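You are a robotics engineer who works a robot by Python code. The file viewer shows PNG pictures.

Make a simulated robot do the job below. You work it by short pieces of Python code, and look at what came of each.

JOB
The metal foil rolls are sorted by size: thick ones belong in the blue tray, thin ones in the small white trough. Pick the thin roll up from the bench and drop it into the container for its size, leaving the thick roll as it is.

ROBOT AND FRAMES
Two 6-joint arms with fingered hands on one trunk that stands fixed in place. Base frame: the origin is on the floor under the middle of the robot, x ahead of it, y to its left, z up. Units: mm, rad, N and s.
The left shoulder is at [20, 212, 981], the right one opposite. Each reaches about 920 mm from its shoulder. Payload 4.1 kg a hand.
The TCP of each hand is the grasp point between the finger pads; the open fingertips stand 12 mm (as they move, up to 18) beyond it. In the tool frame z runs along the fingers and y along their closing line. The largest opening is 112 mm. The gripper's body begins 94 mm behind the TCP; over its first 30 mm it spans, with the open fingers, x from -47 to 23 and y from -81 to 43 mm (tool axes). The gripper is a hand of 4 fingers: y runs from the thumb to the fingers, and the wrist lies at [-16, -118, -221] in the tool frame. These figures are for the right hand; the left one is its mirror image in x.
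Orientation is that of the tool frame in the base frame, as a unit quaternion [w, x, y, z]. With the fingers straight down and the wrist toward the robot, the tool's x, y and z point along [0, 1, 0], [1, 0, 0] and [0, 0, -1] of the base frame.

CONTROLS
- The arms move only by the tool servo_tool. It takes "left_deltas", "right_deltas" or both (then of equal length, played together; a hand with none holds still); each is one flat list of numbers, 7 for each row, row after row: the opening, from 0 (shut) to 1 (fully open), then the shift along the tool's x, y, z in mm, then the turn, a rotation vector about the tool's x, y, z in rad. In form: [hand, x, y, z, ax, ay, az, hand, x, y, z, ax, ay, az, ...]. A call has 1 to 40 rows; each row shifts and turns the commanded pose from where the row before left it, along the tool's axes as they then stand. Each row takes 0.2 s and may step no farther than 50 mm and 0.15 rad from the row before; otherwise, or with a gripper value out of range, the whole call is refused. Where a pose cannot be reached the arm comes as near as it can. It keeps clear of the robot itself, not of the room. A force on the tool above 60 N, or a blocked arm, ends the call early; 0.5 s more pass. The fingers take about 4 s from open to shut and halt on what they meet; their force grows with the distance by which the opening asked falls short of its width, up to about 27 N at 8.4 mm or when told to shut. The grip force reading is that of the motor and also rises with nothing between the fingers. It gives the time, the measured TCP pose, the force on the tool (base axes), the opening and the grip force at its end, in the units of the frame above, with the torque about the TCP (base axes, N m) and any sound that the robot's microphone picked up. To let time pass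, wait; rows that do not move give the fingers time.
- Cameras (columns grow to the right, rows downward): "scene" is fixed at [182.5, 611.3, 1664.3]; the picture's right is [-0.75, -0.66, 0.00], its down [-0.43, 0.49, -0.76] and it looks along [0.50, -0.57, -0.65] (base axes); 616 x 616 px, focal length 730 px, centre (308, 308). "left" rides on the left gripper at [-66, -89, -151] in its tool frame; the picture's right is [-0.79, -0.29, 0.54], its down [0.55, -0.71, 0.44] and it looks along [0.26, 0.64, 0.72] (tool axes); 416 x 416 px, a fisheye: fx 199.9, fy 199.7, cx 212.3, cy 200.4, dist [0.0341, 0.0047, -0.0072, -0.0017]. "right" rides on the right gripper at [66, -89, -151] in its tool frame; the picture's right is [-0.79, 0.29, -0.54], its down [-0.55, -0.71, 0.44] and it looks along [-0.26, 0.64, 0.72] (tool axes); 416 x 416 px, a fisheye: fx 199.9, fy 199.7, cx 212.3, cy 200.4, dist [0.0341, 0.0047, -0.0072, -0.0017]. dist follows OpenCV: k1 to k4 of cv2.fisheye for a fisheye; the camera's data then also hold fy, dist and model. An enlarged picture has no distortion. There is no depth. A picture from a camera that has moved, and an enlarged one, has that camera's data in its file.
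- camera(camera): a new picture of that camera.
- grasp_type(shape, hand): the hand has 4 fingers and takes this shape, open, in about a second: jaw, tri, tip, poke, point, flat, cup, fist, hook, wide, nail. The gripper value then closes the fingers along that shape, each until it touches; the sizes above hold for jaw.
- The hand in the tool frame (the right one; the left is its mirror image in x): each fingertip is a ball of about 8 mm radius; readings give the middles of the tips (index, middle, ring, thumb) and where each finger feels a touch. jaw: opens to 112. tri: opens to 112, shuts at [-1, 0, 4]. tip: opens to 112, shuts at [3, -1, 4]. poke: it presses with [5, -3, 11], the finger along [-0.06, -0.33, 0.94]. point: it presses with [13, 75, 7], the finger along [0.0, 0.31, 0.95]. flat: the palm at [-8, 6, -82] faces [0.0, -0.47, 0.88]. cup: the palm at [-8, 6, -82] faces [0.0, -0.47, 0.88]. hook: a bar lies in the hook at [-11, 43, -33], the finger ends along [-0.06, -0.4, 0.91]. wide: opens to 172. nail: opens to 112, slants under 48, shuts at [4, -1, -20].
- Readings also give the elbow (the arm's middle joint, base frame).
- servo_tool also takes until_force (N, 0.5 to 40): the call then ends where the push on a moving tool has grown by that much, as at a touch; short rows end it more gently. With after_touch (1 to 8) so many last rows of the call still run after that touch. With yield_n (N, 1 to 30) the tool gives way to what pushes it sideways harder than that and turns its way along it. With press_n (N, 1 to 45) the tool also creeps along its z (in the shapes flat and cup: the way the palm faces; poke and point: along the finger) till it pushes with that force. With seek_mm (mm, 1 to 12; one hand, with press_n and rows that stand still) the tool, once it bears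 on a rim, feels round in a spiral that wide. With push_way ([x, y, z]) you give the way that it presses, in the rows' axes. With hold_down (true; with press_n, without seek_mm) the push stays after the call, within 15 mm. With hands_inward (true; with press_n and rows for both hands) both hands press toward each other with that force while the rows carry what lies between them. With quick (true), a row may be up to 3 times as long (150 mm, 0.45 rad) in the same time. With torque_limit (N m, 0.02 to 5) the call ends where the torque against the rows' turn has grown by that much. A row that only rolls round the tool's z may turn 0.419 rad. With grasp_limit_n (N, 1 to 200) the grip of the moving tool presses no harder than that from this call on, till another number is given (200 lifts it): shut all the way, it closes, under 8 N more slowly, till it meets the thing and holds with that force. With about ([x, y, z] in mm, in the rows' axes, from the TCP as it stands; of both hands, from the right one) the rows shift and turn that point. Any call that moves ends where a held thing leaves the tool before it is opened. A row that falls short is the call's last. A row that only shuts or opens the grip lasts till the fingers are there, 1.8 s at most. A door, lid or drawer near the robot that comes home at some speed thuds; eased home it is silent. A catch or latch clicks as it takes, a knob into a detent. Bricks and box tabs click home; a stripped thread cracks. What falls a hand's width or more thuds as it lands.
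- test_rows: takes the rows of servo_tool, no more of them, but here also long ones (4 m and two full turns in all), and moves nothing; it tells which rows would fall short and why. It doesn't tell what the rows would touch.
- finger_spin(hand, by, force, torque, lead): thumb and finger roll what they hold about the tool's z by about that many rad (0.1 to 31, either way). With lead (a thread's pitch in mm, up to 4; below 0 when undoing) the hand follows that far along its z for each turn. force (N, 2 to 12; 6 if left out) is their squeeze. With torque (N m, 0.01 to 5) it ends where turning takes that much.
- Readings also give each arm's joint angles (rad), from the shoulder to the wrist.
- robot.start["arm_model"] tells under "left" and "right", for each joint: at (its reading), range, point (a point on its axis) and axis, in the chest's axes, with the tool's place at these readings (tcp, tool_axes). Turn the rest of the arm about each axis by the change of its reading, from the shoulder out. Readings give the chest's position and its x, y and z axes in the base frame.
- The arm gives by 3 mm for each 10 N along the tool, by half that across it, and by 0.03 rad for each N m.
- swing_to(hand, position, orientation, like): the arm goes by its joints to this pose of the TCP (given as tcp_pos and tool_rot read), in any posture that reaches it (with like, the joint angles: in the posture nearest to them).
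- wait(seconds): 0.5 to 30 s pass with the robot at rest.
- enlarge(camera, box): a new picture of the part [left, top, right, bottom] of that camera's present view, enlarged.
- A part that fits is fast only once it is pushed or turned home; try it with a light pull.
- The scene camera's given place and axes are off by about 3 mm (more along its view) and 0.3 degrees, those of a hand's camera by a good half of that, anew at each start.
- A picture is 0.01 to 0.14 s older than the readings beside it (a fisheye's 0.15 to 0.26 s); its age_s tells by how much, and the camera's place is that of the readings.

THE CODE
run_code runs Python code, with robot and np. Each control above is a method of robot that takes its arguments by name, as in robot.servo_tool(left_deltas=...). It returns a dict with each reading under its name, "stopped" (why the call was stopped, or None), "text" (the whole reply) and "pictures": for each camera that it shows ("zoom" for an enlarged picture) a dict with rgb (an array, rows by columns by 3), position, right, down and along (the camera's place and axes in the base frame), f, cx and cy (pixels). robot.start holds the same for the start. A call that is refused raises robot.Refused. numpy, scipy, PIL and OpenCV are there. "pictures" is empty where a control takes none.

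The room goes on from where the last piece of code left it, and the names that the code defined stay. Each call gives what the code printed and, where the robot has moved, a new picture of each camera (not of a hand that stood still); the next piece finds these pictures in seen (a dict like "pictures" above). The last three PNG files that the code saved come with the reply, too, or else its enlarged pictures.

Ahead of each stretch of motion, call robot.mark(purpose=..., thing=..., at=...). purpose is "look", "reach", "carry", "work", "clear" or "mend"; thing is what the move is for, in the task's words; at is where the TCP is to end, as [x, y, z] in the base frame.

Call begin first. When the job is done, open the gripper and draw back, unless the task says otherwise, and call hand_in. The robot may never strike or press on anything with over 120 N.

Request:
begin()

```text
The code runs in /workdir/runs/start0.
time_s: 0.0
left_tcp_pos: [477.6, 360.7, 1082.2]
left_tool_rot: [-0.001, 0.633, 0.774, -0.001]
left_force: [0.4, 0.0, 0.2]
left_wrist_torque: [-0.01, -0.01, -0.02]
left_opening: 111.5
left_grasp_force: 0.1
left_shape: jaw
left_fingertips: [[-11.8, 63.5, 3.9], [10.4, 63.9, 4.8], [34.6, 64.1, -0.1], [-0.1, -63.7, 1.7]]
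left_joint angles: [-0.072, 0.024, 0.0, 1.883, -0.724, 0.702, 0.593]
left_elbow: [66.0, 336.0, 1328.0]
right_tcp_pos: [445.5, -128.4, 1164.1]
right_tool_rot: [-0.001, 0.632, 0.775, 0.001]
right_force: [-0.3, 0.1, -1.2]
right_wrist_torque: [0.0, -0.01, -0.01]
right_opening: 111.5
right_grasp_force: 0.0
right_shape: jaw
right_fingertips: [[12.0, 62.8, 4.5], [-11.7, 64.3, 3.8], [-34.0, 63.5, 0.2], [0.1, -64.2, 2.4]]
right_joint angles: [-0.661, 0.084, 0.0, 1.752, -0.632, 0.974, 0.621]
right_elbow: [72.4, -299.8, 1339.2]
chest position: [-0.7, 0.0, 982.0]
chest axes: [[1.0, 0.0, 0.0], [0.0, 1.0, 0.0], [0.0, 0.0, 1.0]]
at 0 s; pictures: scene, right, left
```

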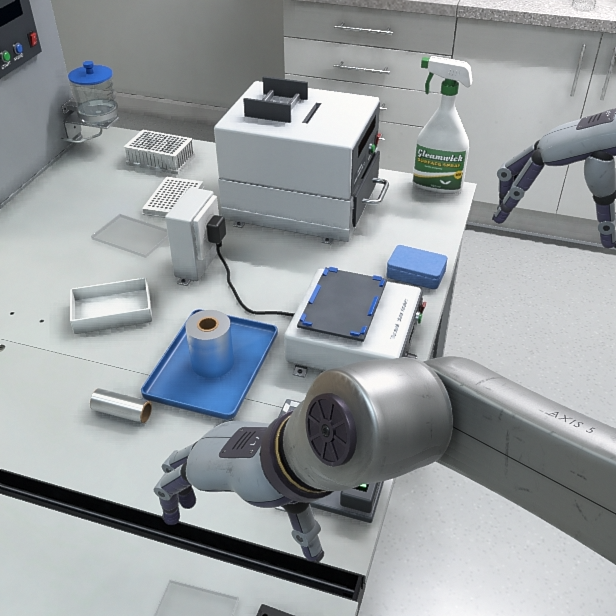

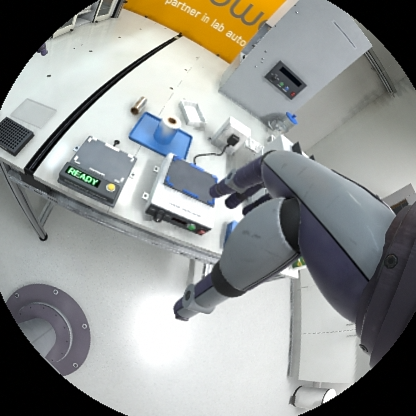

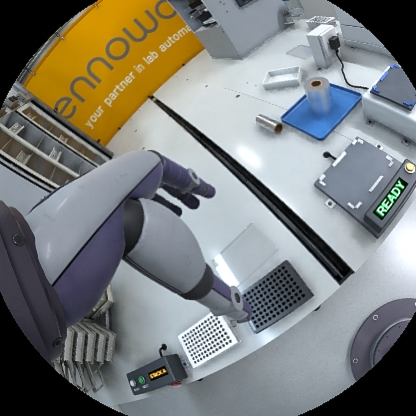

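```python
from PIL import Image
S=robot.start
print(S.keys())
for k,p in S['pictures'].items():
    print(k,{a:(b if a!='rgb' else b.shape) for a,b in p.items()})
print(S['arm_model'])
z1=robot.enlarge(camera='scene',box=[50,260,290,500])['pictures']['zoom']
z2=robot.enlarge(camera='left',box=[240,50,350,160])['pictures']['zoom']
z3=robot.enlarge(camera='right',box=[115,75,215,175])['pictures']['zoom']
for z in (z1,z2,z3): print({a:(b if a!='rgb' else b.shape) for a,b in z.items()})
```

```text
dict_keys(['stopped', 'text', 'time_s', 'left_tcp_pos', 'left_tool_rot', 'left_force', 'left_wrist_torque', 'left_opening', 'left_grasp_force', 'left_shape', 'left_fingertips', 'left_joint angles', 'left_elbow', 'right_tcp_pos', 'right_tool_rot', 'right_force', 'right_wrist_torque', 'right_opening', 'right_grasp_force', 'right_shape', 'right_fingertips', 'right_joint angles', 'right_elbow', 'chest position', 'chest axes', 'pictures', 'arm_model'])
scene {'position': array([ 182.5,  611.3, 1664.3]), 'right': array([-0.7538, -0.6571,  0.    ]), 'down': array([-0.4286,  0.4918, -0.7579]), 'along': array([ 0.498 , -0.5713, -0.6524]), 'f': 730.3, 'cx': 308.0, 'cy': 308.0, 'age_s': 0.038, 'rgb': (616, 616, 3)}
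right {'position': array([ 346.2,  -81. , 1316.3]), 'right': array([ 0.4389, -0.7191,  0.5389]), 'down': array([-0.5853, -0.6838, -0.4357]), 'along': array([ 0.6818, -0.1241, -0.7209]), 'f': 199.9, 'cx': 212.3, 'cy': 200.4, 'fy': 199.7, 'dist': array([ 0.0341,  0.0047, -0.0072, -0.0017]), 'model': 'fisheye', 'age_s': 0.171, 'rgb': (416, 416, 3)}
left {'position': array([ 403.7,  278.6, 1232.5]), 'right': array([-0.1223, -0.8342, -0.5378]), 'down': array([-0.807 ,  0.399 , -0.4353]), 'along': array([ 0.5777,  0.3808, -0.722 ]), 'f': 199.9, 'cx': 212.3, 'cy': 200.4, 'fy': 199.7, 'dist': array([ 0.0341,  0.0047, -0.0072, -0.0017]), 'model': 'fisheye', 'age_s': 0.179, 'rgb': (416, 416, 3)}
{'left': {'at': [-0.07191, 0.02374, 0.0, 1.88391, -0.72431, 0.70232, 0.59376], 'range': [[-2.25147, 2.25147], [-1.46608, 2.05949], [0.0, 0.0], [0.03491, 2.56563], [-2.86234, 2.86234], [-2.00713, 2.00713], [-3.00197, 3.00197]], 'point': [[20.0, 156.6, -151.4], [20.0, 211.9, 0.0], [22.6, 250.0, 104.9], [65.0, 336.2, 349.9], [161.6, 331.2, 356.6], [358.4, 353.8, 322.8], [399.6, 362.3, 266.9]], 'axis': [[0.0, 0.3429, 0.9394], [0.0718, 0.9369, -0.342], [0.0, 0.0, 0.0], [0.0718, 0.9369, -0.342], [-0.9414, 0.177, 0.2872], [0.2722, 0.9014, 0.3367], [-0.5898, -0.1202, 0.7986]], 'slides': [False, False, False, False, False, False, False], 'tcp': [477.5, 361.3, 101.4], 'tool_axes': [[-0.1998, 0.9798, -0.0001], [0.9799, 0.1998, 0.0001], [0.0001, 0.0, -1.0]]}, 'right': {'at': [-0.66148, 0.08378, 0.0, 1.75231, -0.63216, 0.97477, 0.62064], 'range': [[-2.25147, 2.25147], [-1.46608, 2.05949], [0.0, 0.0], [0.03491, 2.56563], [-2.86234, 2.86234], [-2.00713, 2.00713], [-3.00197, 3.00197]], 'point': [[20.0, -156.6, -151.4], [20.0, -211.9, 0.0], [27.4, -244.7, 106.5], [73.2, -299.2, 359.8], [149.1, -247.6, 390.8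], [333.1, -168.1, 404.5], [374.4, -159.7, 348.6]], 'axis': [[0.0, 0.3429, -0.9394], [-0.6144, 0.7412, 0.2706], [0.0, 0.0, 0.0], [-0.6144, 0.7412, 0.2706], [0.7614, 0.6468, -0.043], [-0.6179, 0.7041, -0.35], [0.5897, 0.1206, -0.7986]], 'slides': [False, False, False, False, False, False, False], 'tcp': [445.7, -128.3, 183.2], 'tool_axes': [[-0.2002, 0.9798, 0.0001], [0.9798, 0.2002, 0.0001], [0.0001, 0.0001, -1.0]]}}
{'position': array([ 182.5,  611.3, 1664.3]), 'right': array([-0.7538, -0.6571,  0.    ]), 'down': array([-0.4286,  0.4918, -0.7579]), 'along': array([ 0.498 , -0.5713, -0.6524]), 'f': 1874.5, 'cx': 662.2, 'cy': 123.2, 'age_s': 0.038, 'rgb': (616, 616, 3)}
{'position': array([ 403.7,  278.6, 1232.5]), 'right': array([-0.1223, -0.8342, -0.5378]), 'down': array([-0.807 ,  0.399 , -0.4353]), 'along': array([ 0.5777,  0.3808, -0.722 ]), 'f': 451.7, 'cx': -56.9, 'cy': 509.0, 'age_s': 0.179, 'rgb': (416, 416, 3)}
{'position': array([ 346.2,  -81. , 1316.3]), 'right': array([ 0.4389, -0.7191,  0.5389]), 'down': array([-0.5853, -0.6838, -0.4357]), 'along': array([ 0.6818, -0.1241, -0.7209]), 'f': 638.5, 'cx': 395.9, 'cy': 497.5, 'age_s': 0.171, 'rgb': (416, 416, 3)}
at 0 s; pictures: 002_zoom.png, 003_zoom.png, 004_zoom.png
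```

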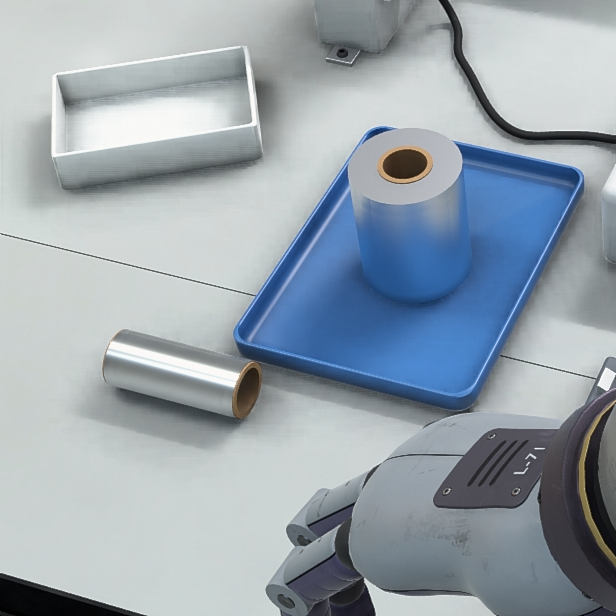

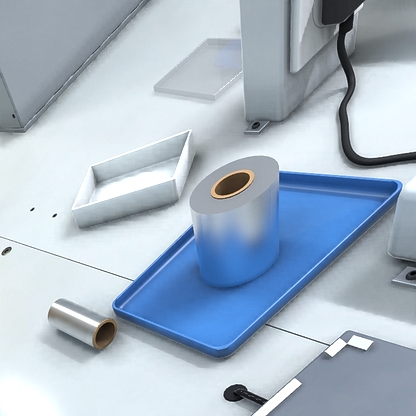

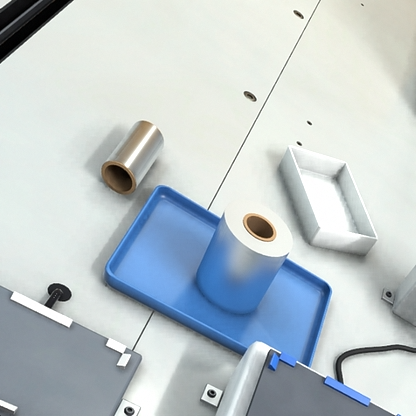

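```python
zr=robot.enlarge(camera='scene',box=[70,355,174,459])['pictures']['zoom']
zt=robot.enlarge(camera='scene',box=[58,255,162,359])['pictures']['zoom']
def ray(p,u,v):
    d=p['along']+p['right']*(u-p['cx'])/p['f']+p['down']*(v-p['cy'])/p.get('fy',p['f'])
    return p['position'],d/np.linalg.norm(d)
def tri(*obs):
    A=np.zeros((3,3));b=np.zeros(3);R=[]
    for p,u,v in obs:
        o,d=ray(p,u,v);M=np.eye(3)-np.outer(d,d);A+=M;b+=M@o;R.append((o,M))
    x=np.linalg.solve(A,b)
    return x.round(1),[round(float(np.linalg.norm(M@(x-o))),1) for o,M in R]
def onz(p,u,v,z):
    o,d=ray(p,u,v);return (o+d*(z-o[2])/d[2]).round(1)
def proj(p,x):
    d=np.asarray(x,float)-p['position'];w=d@p['along']
    return np.stack([p['cx']+p['f']*(d@p['right'])/w,p['cy']+p['f']*(d@p['down'])/w],-1)
print('roll near end',tri((z1,247,390),(z2,104.5,334.5),(z3,118.5,177.5)))
print('thick top',tri((z1,405,164),(z2,233,184),(z3,259,227)))
print('trough A',tri((z1,53,73),(z2,92,166),(z3,346,162)))
print('trough B',tri((z1,248,46),(z2,191,130),(z3,377,238)))
print('trough C',tri((z1,258,124),(z2,175,180),(z3,318,229)))
print('trough D',tri((z1,52,155),(z2,72,209),(z3,289,146)))
print('screw',tri((z1,342,53),(z2,256,126),(z3,388,295)))
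```

```text
roll near end (array([816.6, 240.7, 869.9]), [2.9, 3.3, 3.8])
thick top (array([825.3, 103.6, 939.8]), [2.4, 3.0, 2.3])
trough A (array([1115. ,  154.6,  883.4]), [1.6, 3.2, 2.6])
trough B (array([1039.4,   54.3,  885.5]), [3.1, 4.3, 2.7])
trough C (array([973.4, 100.3, 882.3]), [3.0, 4.0, 1.3])
trough D (array([1049.3,  202.5,  882.5]), [2.1, 3.1, 2.3])
screw (array([1012.4,   -1.6,  859.1]), [2.9, 3.8, 1.6])
at 0 s; pictures: 005_zoom.png, 006_zoom.png
```

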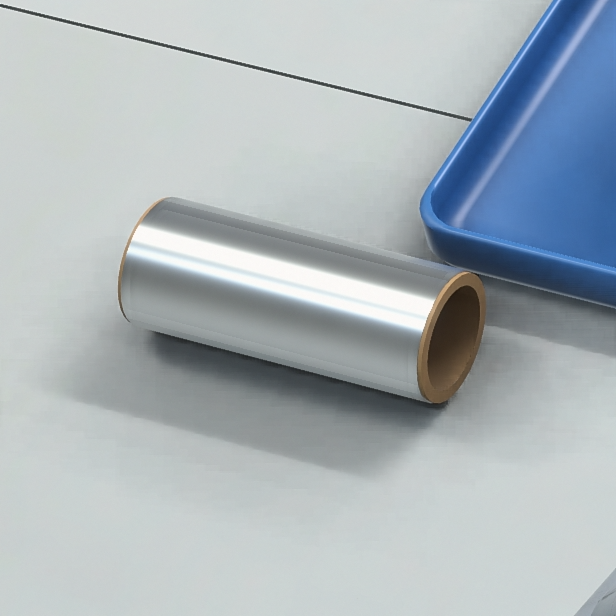

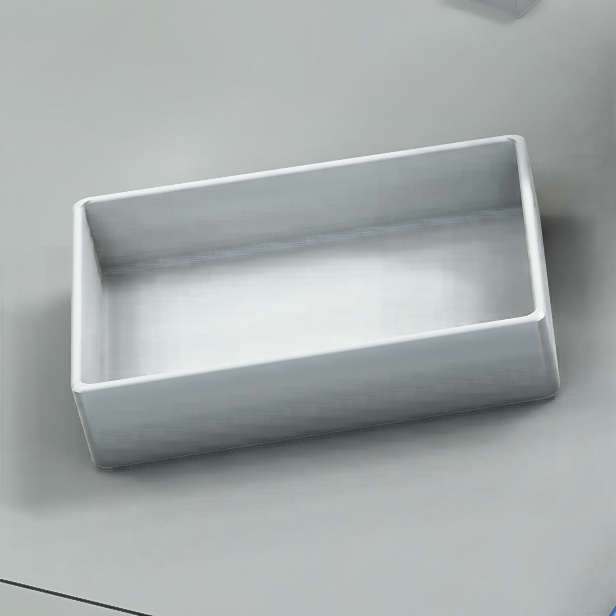

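```python
from scipy.spatial.transform import Rotation as Ro
from scipy.optimize import minimize, least_squares
CH=np.array(S['chest position'])
def fk(q,side='left',full=False):
    m=S['arm_model'][side]
    R=np.eye(3);t=np.zeros(3);pts=[]
    for i in range(7):
        a=np.array(m['axis'][i]);p=np.array(m['point'][i])
        pts.append(R@p+t+CH)
        if np.linalg.norm(a)<.5: continue
        Ri=Ro.from_rotvec(a/np.linalg.norm(a)*(q[i]-m['at'][i])).as_matrix()
        t=t+R@(p-Ri@p);R=R@Ri
    P=R@np.array(m['tcp'])+t+CH;T=R@np.array(m['tool_axes']).T
    return (P,T,np.array(pts)) if full else (P,T)
rng=np.array(S['arm_model']['left']['range'])
sh=np.array([20,212,981.])
q0=np.array(S['left_joint angles'])
print(fk(q0,full=True))
best=[]
for k in range(10):
    x=np.random.uniform(rng[:,0],rng[:,1])
    r=minimize(lambda q:np.linalg.norm(fk(q)[0]-[1044,128,910]),x,bounds=rng)
    P,T=fk(r.x);print(round(r.fun,1),r.x.round(2),P.round(),np.linalg.norm(P-sh).round(),T.T.round(2).tolist())
```

```text
(array([ 477.08374627,  361.2793435 , 1083.65562197]), array([[-1.99321941e-01,  9.79996957e-01,  8.82260696e-04],
       [ 9.79897341e-01,  1.99322012e-01,  2.26499751e-05],
       [-2.33679354e-04,  8.71137771e-04, -9.99999616e-01]]), array([[  19.3       ,  156.6       ,  830.6       ],
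       [  19.30000304,  211.9       ,  982.        ],
       [  21.92892893,  249.99758688, 1086.90015549],
       [  64.39600259,  336.18564935, 1331.89273812],
       [ 160.99238348,  331.19927169, 1338.65478193],
       [ 357.80699859,  353.8324631 , 1304.96226158],
       [ 399.05480297,  362.3135837 , 1249.09465713]]))
109.3 [-0.05  1.57  0.    0.36 -1.57 -0.   -1.97] [935. 137. 918.] 921.0 [[-0.18, -0.98, -0.03], [0.33, -0.03, -0.95], [0.93, -0.18, 0.33]]
109.3 [-0.05  1.57  0.    0.36 -1.57 -0.   -1.97] [935. 137. 918.] 921.0 [[-0.18, -0.98, -0.03], [0.33, -0.03, -0.95], [0.93, -0.18, 0.33]]
109.3 [-0.05  1.57  0.    0.36 -1.57 -0.   -1.97] [935. 137. 918.] 921.0 [[-0.18, -0.98, -0.03], [0.33, -0.03, -0.95], [0.93, -0.18, 0.33]]
109.3 [-0.05  1.57  0.    0.36 -1.57 -0.   -1.97] [935. 137. 918.] 921.0 [[-0.18, -0.98, -0.03], [0.33, -0.03, -0.95], [0.93, -0.18, 0.33]]
977.7 [-2.25 -1.4   0.    0.03  2.86  2.01 -3.  ] [292. 714. 694.] 639.0 [[0.85, -0.52, -0.13], [-0.53, -0.83, -0.15], [-0.03, 0.19, -0.98]]
109.3 [-0.05  1.57  0.    0.36 -1.57 -0.   -1.97] [935. 137. 918.] 921.0 [[-0.18, -0.98, -0.03], [0.33, -0.03, -0.95], [0.93, -0.18, 0.33]]
109.3 [-0.05  1.57  0.    0.36 -1.57 -0.   -1.97] [935. 137. 918.] 921.0 [[-0.18, -0.98, -0.03], [0.33, -0.03, -0.95], [0.93, -0.18, 0.33]]
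861.8 [ 2.25 -1.47  0.    0.03  2.86 -2.01  3.  ] [ 331.  -35. 1366.] 553.0 [[-0.65, -0.75, 0.07], [0.11, -0.01, 0.99], [-0.75, 0.66, 0.08]]
912.4 [ 2.25 -1.4   0.    2.57  2.86 -2.01 -2.73] [136. 116. 995.] 151.0 [[-0.33, -0.78, 0.53], [-0.84, -0.01, -0.54], [0.42, -0.63, -0.65]]
113.3 [-0.05  1.57  0.    0.3  -1.57  0.16  3.  ] [931. 137. 918.] 917.0 [[-0.3, -0.18, -0.94], [0.52, 0.79, -0.32], [0.8, -0.59, -0.15]]
at 0 s; pictures: none, as the robot has not moved
```

```python
def q2R(q): return Ro.from_quat([q[1],q[2],q[3],q[0]]).as_matrix()
def R2q(R):
    x=Ro.from_matrix(R).as_quat();return [x[3],x[0],x[1],x[2]]
P0=np.array(S['left_tcp_pos']);R0=q2R(S['left_tool_rot'])
def row(Pa,Ra,Pb,Rb,g):
    return [g]+list(Ra.T@(np.asarray(Pb)-Pa))+list(Ro.from_matrix(Ra.T@Rb).as_rotvec())
r=minimize(lambda q:np.linalg.norm(fk(q)[0]-[1044,128,990]),q0,bounds=rng)
P,T=fk(r.x);T=Ro.from_matrix(T).as_matrix();print(P,r.x)
print(robot.test_rows(left_deltas=row(P0,R0,[1044,128,990],T,1))['text'])
print(robot.test_rows(left_deltas=row(P0,R0,P,T,1))['text'])
za=robot.enlarge(camera='left',box=[150,200,340,390])['pictures']['zoom']
zb=robot.enlarge(camera='scene',box=[60,40,320,300])['pictures']['zoom']
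zc=robot.enlarge(camera='right',box=[40,60,250,270])['pictures']['zoom']
```

```text
[933.60976957 137.0351047  989.13939929] [-0.07946059  1.49430028  0.          0.30091077 -1.57156485  0.16256275
  3.00197   ]
left hand would fall short: row 1 (row 1: the arm is stretched; short by 162.0 mm and 0.454 rad; no clear posture reaches the last pose from here)
left fingertips at the last pose, as now bent (base frame): [[1085.0, 179.0, 985.0], [1080.0, 176.0, 963.0], [1072.0, 174.0, 941.0], [1011.0, 78.0, 1009.0]]
left hand would fall short: row 1 (row 1: joint 6 at its end (1 is at the shoulder); short by 237.0 mm and 0.82 rad; another posture of the arm reaches the last pose)
left fingertips at the last pose, as now bent (base frame): [[974.0, 188.0, 984.0], [970.0, 184.0, 962.0], [961.0, 183.0, 940.0], [901.0, 87.0, 1008.0]]
at 0 s; pictures: scene, 009_zoom.png, 010_zoom.png, 011_zoom.png
```

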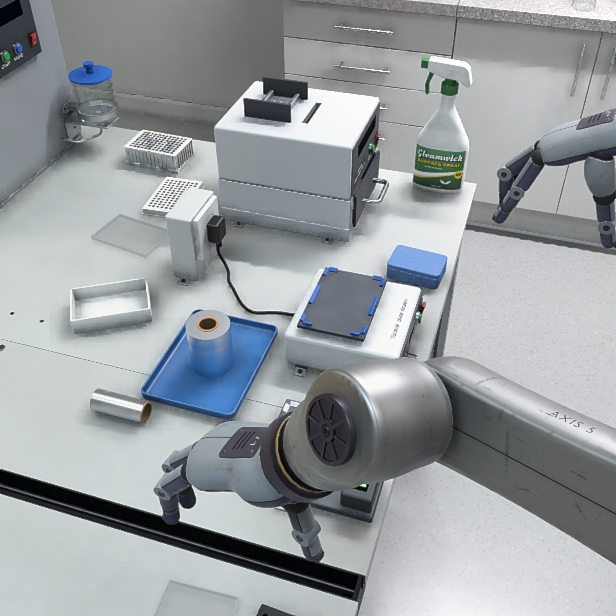

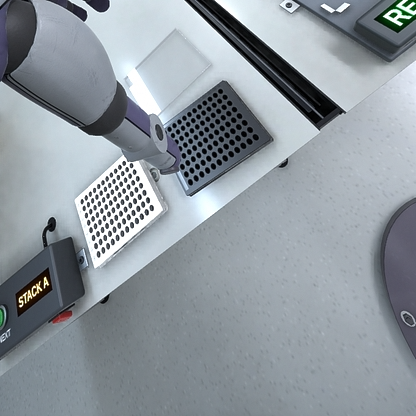

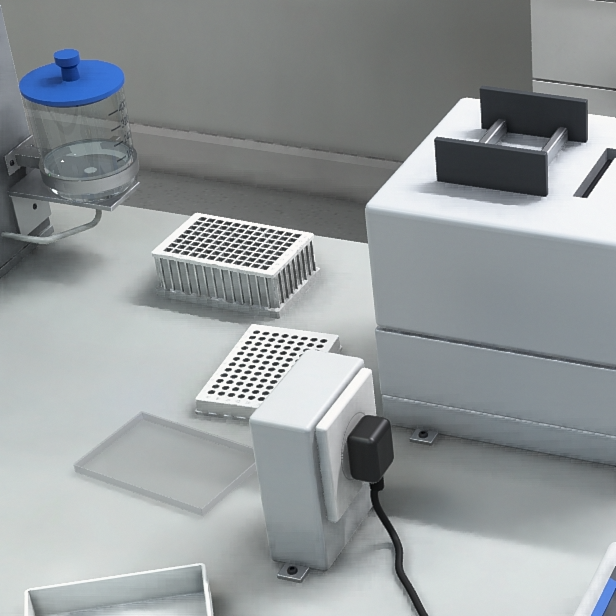

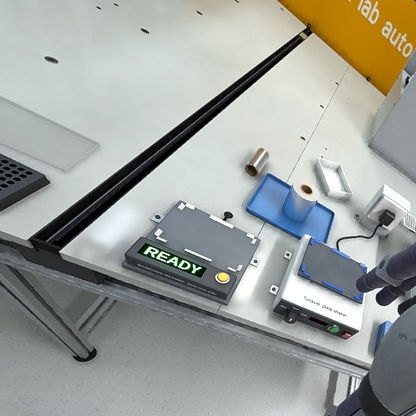

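```python
lt=robot.enlarge(camera='left',box=[255,52,309,106])['pictures']['zoom']
rt=robot.enlarge(camera='right',box=[170,92,214,136])['pictures']['zoom']
st=robot.enlarge(camera='scene',box=[135,290,285,440])['pictures']['zoom']
for n,z in (('lt',lt),('rt',rt)):
    Image.fromarray(z['rgb']).resize((832,832),Image.LANCZOS).save(n+'.png');print(z['f'],z['cx'],z['cy'])
Image.fromarray(st['rgb']).save('st.png')
```

```text
886.5 -179.1 872.1
1530.3 381.1 925.4
at 0 s; pictures: lt.png, rt.png, st.png
```

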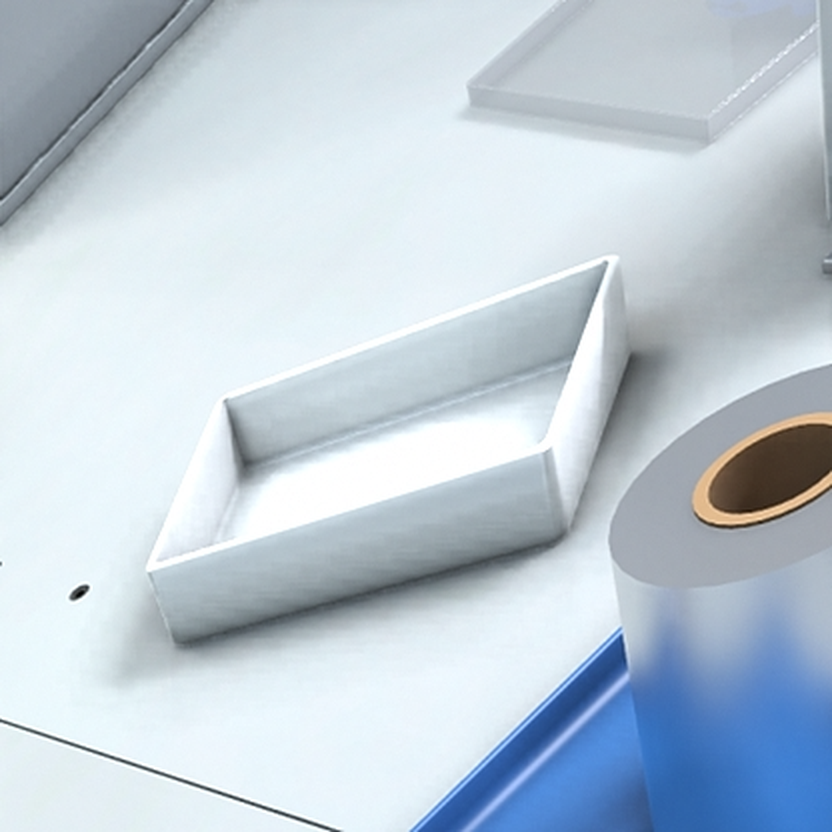

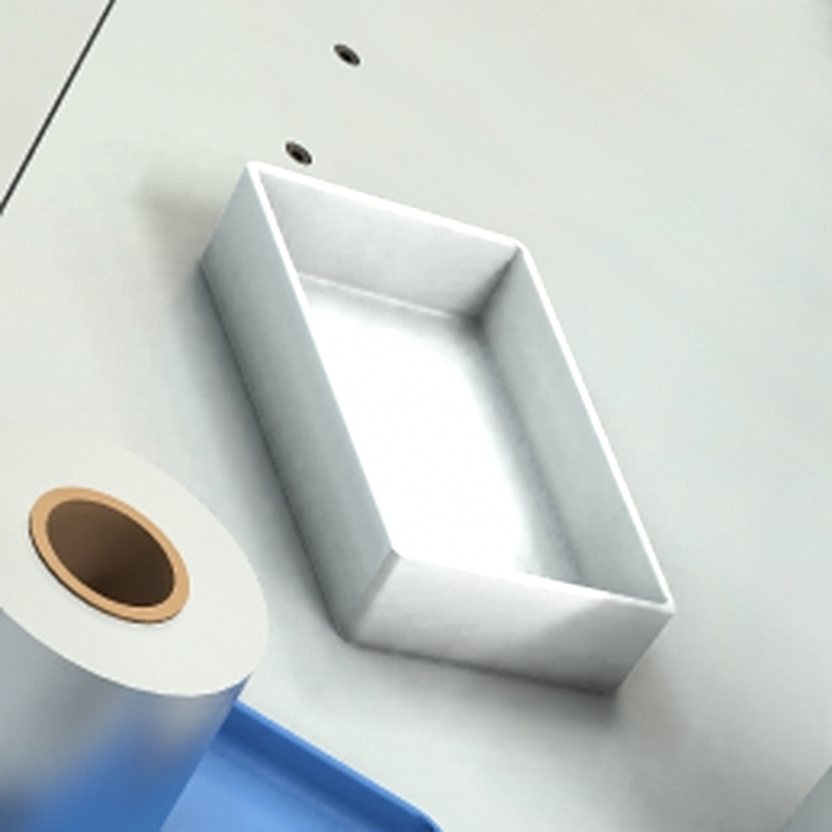

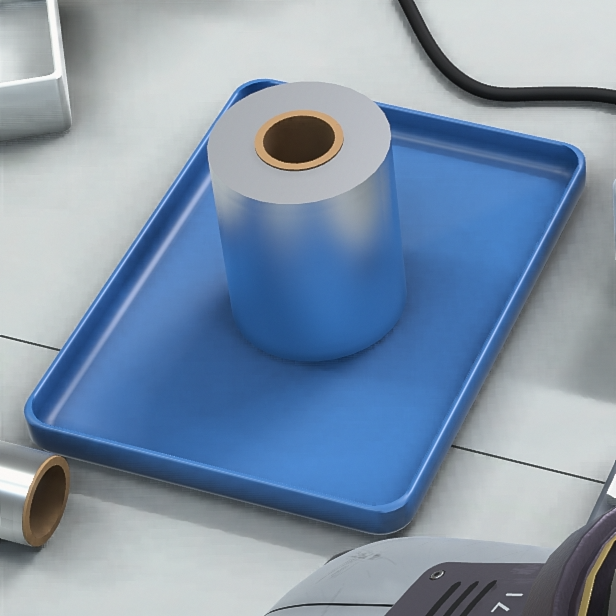

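```python
# bundle adjustment with priors on the cameras
def camid(p): 
    for k,c in S['pictures'].items():
        if np.allclose(c['position'],p['position']): return k
def adj(p,x):
    R=Ro.from_rotvec(x[3:]).as_matrix();q=dict(p)
    q['position']=p['position']+x[:3]
    for k in('right','down','along'): q[k]=R@p[k]
    return q
OB={
'A':[(zt,80,204),(lt,225/2,399/2),(rt,521/2,245/2)],
'B':[(zt,519,138),(lt,612/2,259/2),(rt,671/2,607/2)],
'C':[(zt,541,316),(lt,546/2,447/2),(rt,398/2,549/2)],
'D':[(zt,78,388),(lt,152/2,567/2),(rt,253/2,166/2)],
'thick':[(st,299.5,139.5),(z2,233,184),(rt,109.5/2,554/2)],
'roll':[(zr,452.5,338),(z2,104.5,334.5),(z3,118.5,177.5)],
'screw':[(z1,342,53),(z2,256,126),(z3,388,295)],
'h1':[(S['pictures']['scene'],41.7,321.3),(lt,79.5/2,592.5/2),(rt,299/2,153/2)],
'h2':[(S['pictures']['scene'],12,313.3),(z2,33,209.5),(rt,347/2,54.5/2)],
}
names=list(OB);cams=['scene','left','right']
X0=np.concatenate([np.zeros(18)]+[tri(*OB[n])[0] for n in names])
def res(x):
    r=[]
    for i,c in enumerate(cams):
        s=(3,.005) if c=='scene' else (1.7,.003)
        r+=list(x[6*i:6*i+3]/s[0])+list(x[6*i+3:6*i+6]/s[1])
    for j,n in enumerate(names):
        X=x[18+3*j:21+3*j]
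        for p,u,v in OB[n]:
            i=cams.index(camid(p));o,d=ray(adj(p,x[6*i:6*i+6]),u,v)
            e=(X-o)-d*(d@(X-o));r+=list(e/0.6)
    return np.array(r)
sol=least_squares(res,X0,x_scale='jac');CA={c:sol.x[6*i:6*i+6] for i,c in enumerate(cams)}
cov=np.linalg.inv(sol.jac.T@sol.jac)
print(sol.cost,{c:CA[c].round(4) for c in cams})
PT={n:sol.x[18+3*j:21+3*j] for j,n in enumerate(names)}
for j,n in enumerate(names): print(n,PT[n].round(1),np.sqrt(np.diag(cov)[18+3*j:21+3*j]).round(1),np.linalg.norm((PT[n]-sh)[:2]).round(1))
A_=lambda p:adj(p,CA[camid(p)])
zb0=(PT['h1'][2]+PT['h2'][2])/2
print('bench',zb0)
print('tray',[onz(A_(st),u,v,zb0+14) for u,v in((20,421),(406,519),(592,146),(249,74))])
print('thick edge',[onz(A_(st),u,v,PT['thick'][2]-1) for u,v in((208,150),(391,135),(300,204),(305,82))])
print('roll',[onz(A_(zr),u,v,PT['roll'][2]) for u,v in((452.5,338),(150,260))])
print('dia',np.hypot(468-437,272-403)/zr['f']*((PT['roll']-zr['position'])@zr['along']))
print('lid',[onz(A_(za),u,v,zb0+8) for u,v in((176,29),(213,63),(160,117),(123,80))])
print('lid s',[onz(A_(S['pictures']['scene']),u,v,zb0+8) for u,v in((170,580),(240,598))])
print('black',[onz(A_(za),u,v,zb0+14) for u,v in((226,79),(273,139),(188,195))])
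```

```text
6.028478097815311 {'scene': array([ 2.6054e+00,  4.2000e-01,  4.3270e-01,  6.2000e-03, -2.5000e-03,
        7.0000e-04]), 'left': array([ 5.387e-01, -6.950e-02,  4.408e-01, -3.000e-04, -5.000e-04,
        5.000e-04]), 'right': array([-1.3753e+00, -6.5300e-02, -5.7970e-01, -2.5000e-03,  7.0000e-04,
        1.7000e-03])}
A [1122.   156.6  878.5] [5.2 2.1 3.5] 1103.4
B [1049.7   55.5  879.1] [4.8 2.1 3.5] 1041.5
C [982.8 102.4 878.8] [4.2 2.  3.3] 969.1
D [1056.4  203.7  877.8] [4.6 2.  3.4] 1036.5
thick [831.2 104.5 935.4] [3.2 1.8 2.8] 818.3
roll [822.7 243.  864.4] [3.1 1.8 3.1] 803.3
screw [1020.6   -1.5  853.6] [4.8 2.2 3.7] 1023.2
h1 [1125.4  221.9  848.3] [5.2 2.1 3.7] 1105.4
h2 [1180.4  243.5  848.3] [5.6 2.2 3.8] 1160.8
bench 848.3036060538359
tray [array([861.1, 223.9, 862.3]), array([722.5, 165.1, 862.3]), array([804.9, -19.3, 862.3]), array([941.1,  40.2, 862.3])]
thick edge [array([853.1, 129.7, 934.4]), array([808.7,  80.8, 934.4]), array([806.9, 127.4, 934.4]), array([854. ,  81. , 934.4])]
roll [array([822.2, 243. , 864.4]), array([898.9, 275.7, 864.4])]
dia 32.70629167769956
lid [array([600.8, 387.6, 856.3]), array([526.7, 347.1, 856.3]), array([473.1, 447.7, 856.3]), array([545.3, 504.6, 856.3])]
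lid s [array([603. , 388.8, 856.3]), array([524.5, 350.3, 856.3])]
black [array([498.5, 336.3, 862.3]), array([420.6, 309.3, 862.3]), array([378.5, 427.2, 862.3])]
at 0 s; pictures: none, as the robot has not moved
```

```python
ll=robot.enlarge(camera='left',box=[205,212,305,312])['pictures']['zoom']
rl=robot.enlarge(camera='right',box=[2,88,68,154])['pictures']['zoom']
sl=robot.enlarge(camera='scene',box=[130,400,346,616])['pictures']['zoom']
for n,z in (('ll',ll),('rl',rl)):
    Image.fromarray(z['rgb']).resize((832,832),Image.LANCZOS).save(n+'.png');print(z['f'],z['cx'],z['cy'])
Image.fromarray(sl['rgb']).resize((1232,1232),Image.LANCZOS).save('sl.png')
```

```text
684.2 32.6 -39.9
223.4 478.8 478.8
at 0 s; pictures: ll.png, rl.png, sl.png
```

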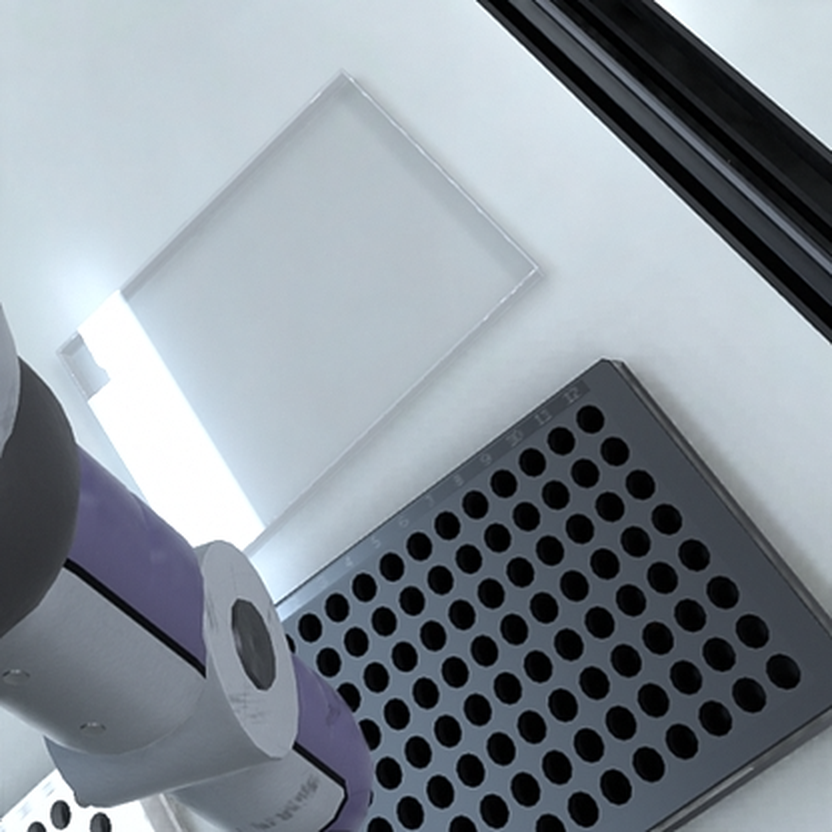

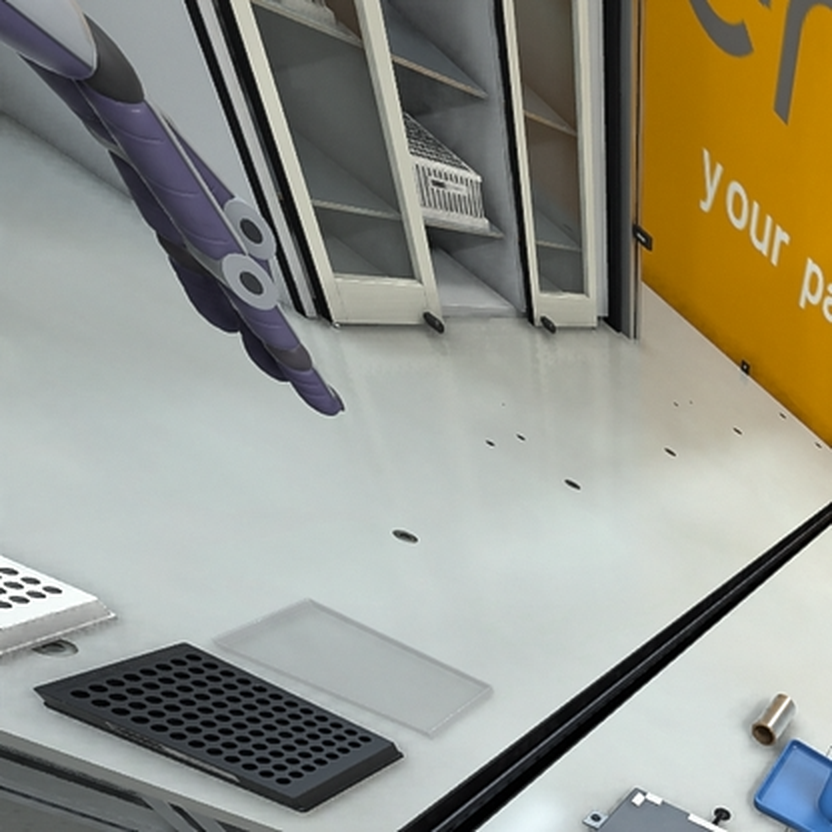

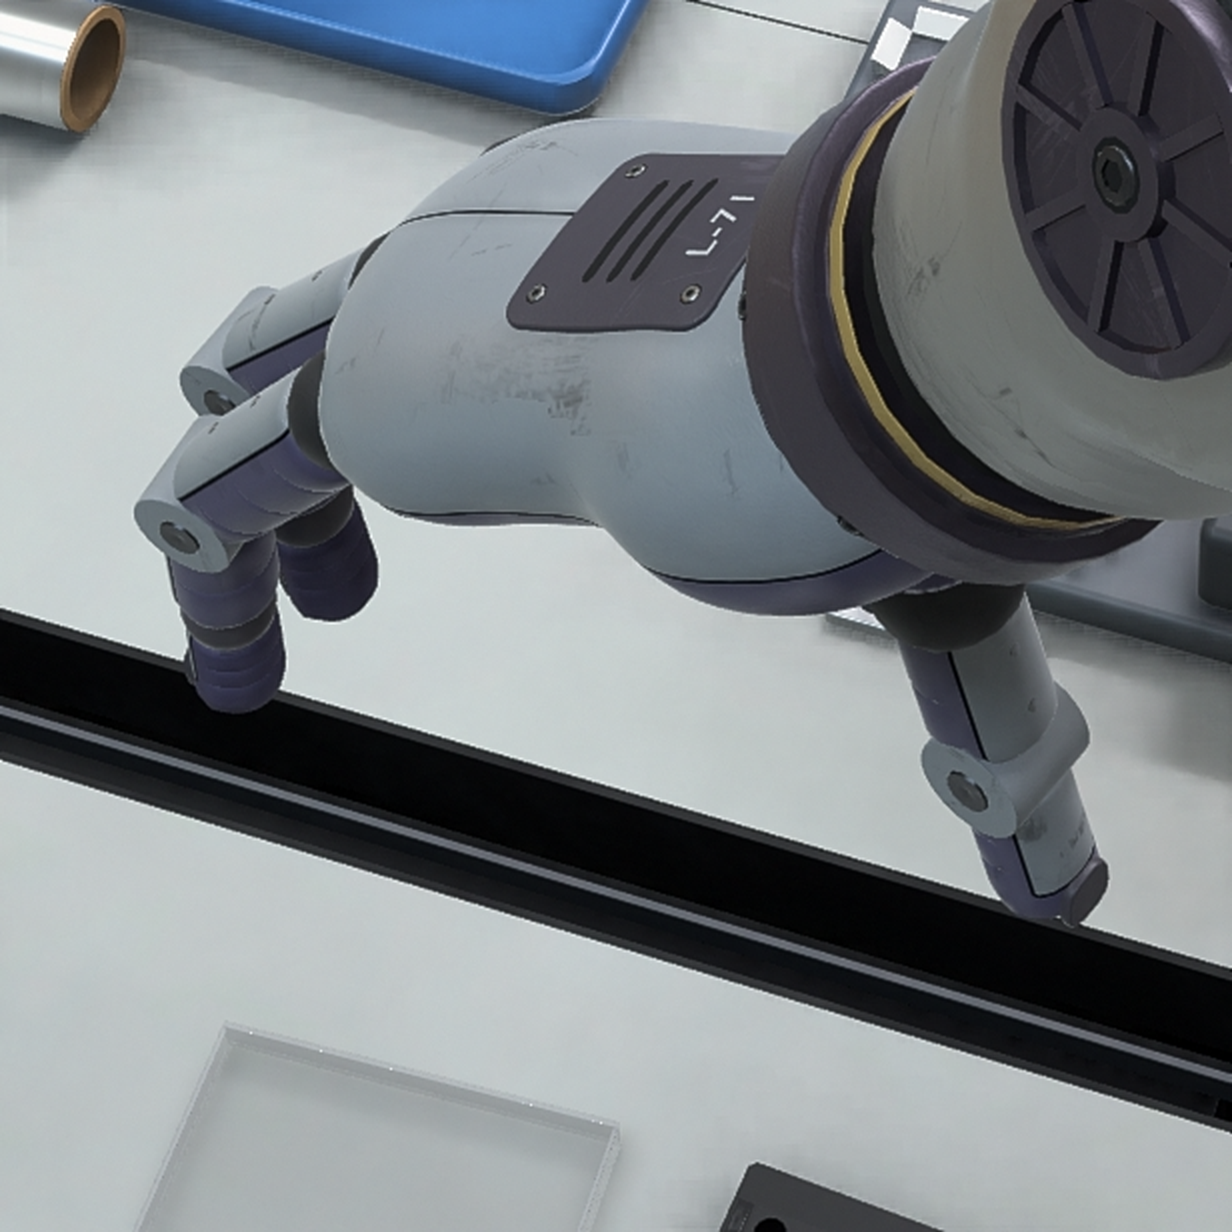

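```python
s2=robot.enlarge(camera='scene',box=[155,512,259,616])['pictures']['zoom']
s3=robot.enlarge(camera='scene',box=[456,95,616,255])['pictures']['zoom']
r4=robot.enlarge(camera='right',box=[0,0,130,130])['pictures']['zoom']
Image.fromarray(s2['rgb'][300:]).resize((1232,632),Image.LANCZOS).save('s2.png')
Image.fromarray(s3['rgb']).save('s3.png')
Image.fromarray(r4['rgb']).resize((832,832),Image.LANCZOS).save('r4.png')
L1=tri((A_(ll),343/2,71/2),(A_(rl),493/2,688/2),(A_(sl),225/2,1024/2))
L2=tri((A_(ll),541/2,270/2),(A_(rl),430/2,729/2),(A_(sl),619/2,1126/2))
L3=tri((A_(ll),56/2,352/2),(A_(rl),307/2,598/2))
K=tri((A_(ll),606/2,360/2),(A_(rl),393/2,742/2),(A_(sl),754/2,1164/2))
print(L1,L2,L3,K)
print(onz(A_(rl),211/2,641/2,L2[0][2]),onz(A_(rl),186/2,642/2,K[0][2]))
```

```text
(array([605.6, 388.3, 852.8]), [0.9, 0.5, 0.4]) (array([527.4, 350.4, 856.9]), [1.8, 2.9, 1.4]) (array([548.2, 505.7, 853.5]), [0.2, 0.2]) (array([498.1, 340.5, 862.4]), [0.6, 1.1, 0.5])
[470.1 462.2 856.9] [457.  456.3 862.4]
at 0 s; pictures: s2.png, s3.png, r4.png
```

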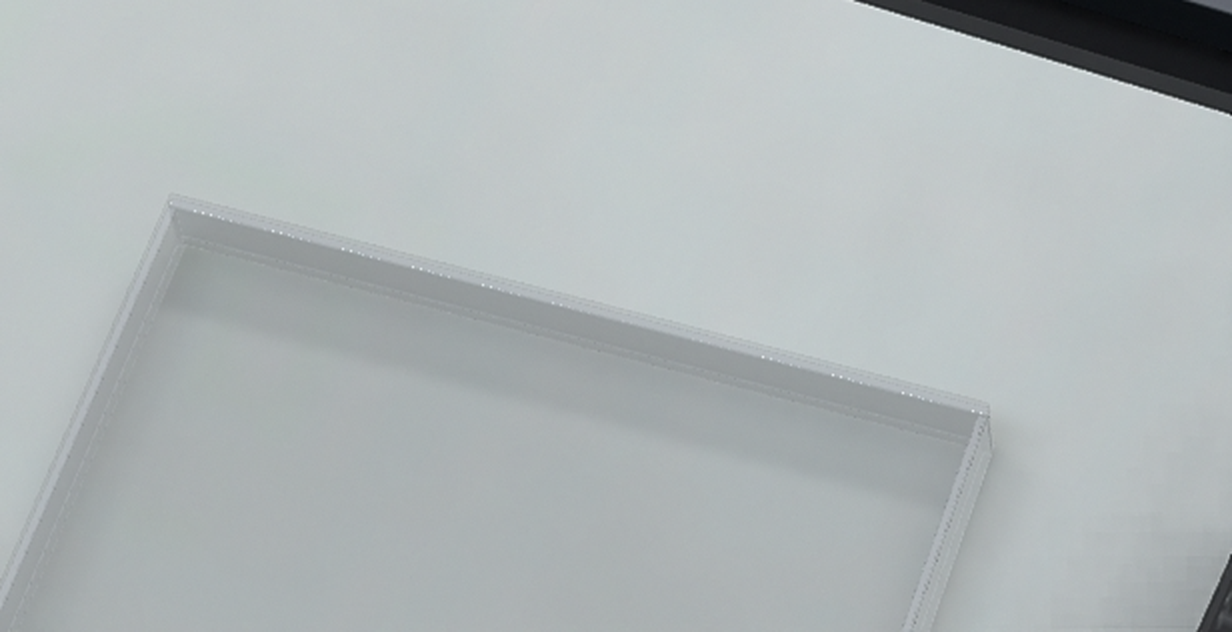

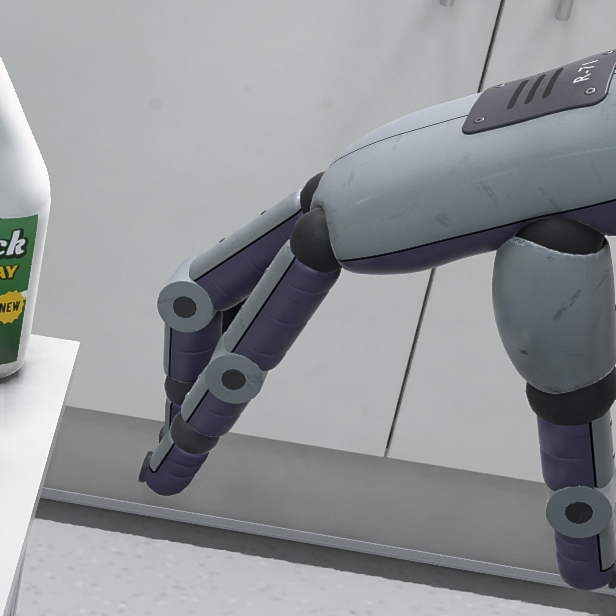

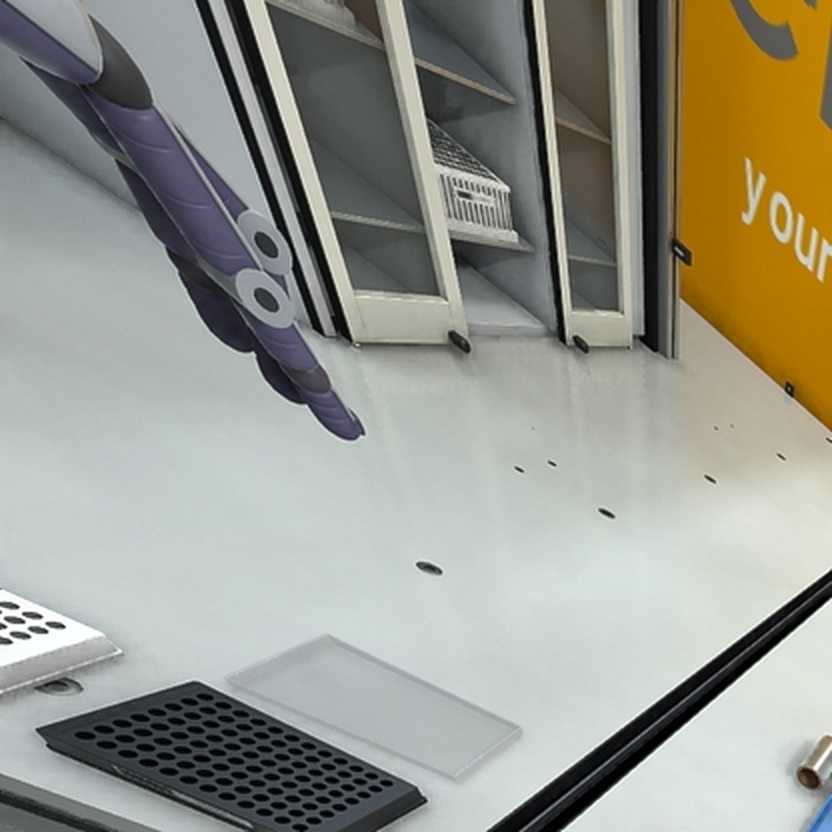

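```python
PR=np.array(S['right_tcp_pos']);RR=q2R(S['right_tool_rot'])
def onx(p,u,v,x,P=PR,R=RR):
    o,d=ray(p,u,v);o=R.T@(o-P);d=R.T@d
    return (o+d*(x-o[0])/d[0]).round(0)
for n,u,v,x in (('th base',565,240,10),('th mcp',572,395,8),('th ip',578,513,13),('th tip',585,562,0),('ix mcp',317,238,12),('ix pip',232,379,21),('ix dip',193,430,12),('ix tip',168,472,12),('mid pip',184,307,-2),('back',460,100,-10)):
    print(n,onx(A_(s3),u,v,x))
sd=robot.enlarge(camera='scene',box=[260,240,460,440])['pictures']['zoom']
rd=robot.enlarge(camera='right',box=[50,100,220,270])['pictures']['zoom']
ld=robot.enlarge(camera='left',box=[300,50,416,240])['pictures']['zoom']
for n,z in (('rd',rd),('ld',ld)):
    im=Image.fromarray(z['rgb']);im.resize((im.width*2,im.height*2),Image.LANCZOS).save(n+'.png')
Image.fromarray(sd['rgb']).save('sd.png')
```

```text
th base [  10.  -35. -105.]
th mcp [  8. -49. -57.]
th ip [ 13. -60. -23.]
th tip [  0. -66.   1.]
ix mcp [ 12.  32. -89.]
ix pip [ 21.  45. -41.]
ix dip [ 12.  56. -15.]
ix tip [12. 61.  3.]
mid pip [ -2.  69. -48.]
back [ -10.    5. -129.]
at 0 s; pictures: rd.png, ld.png, sd.png
```

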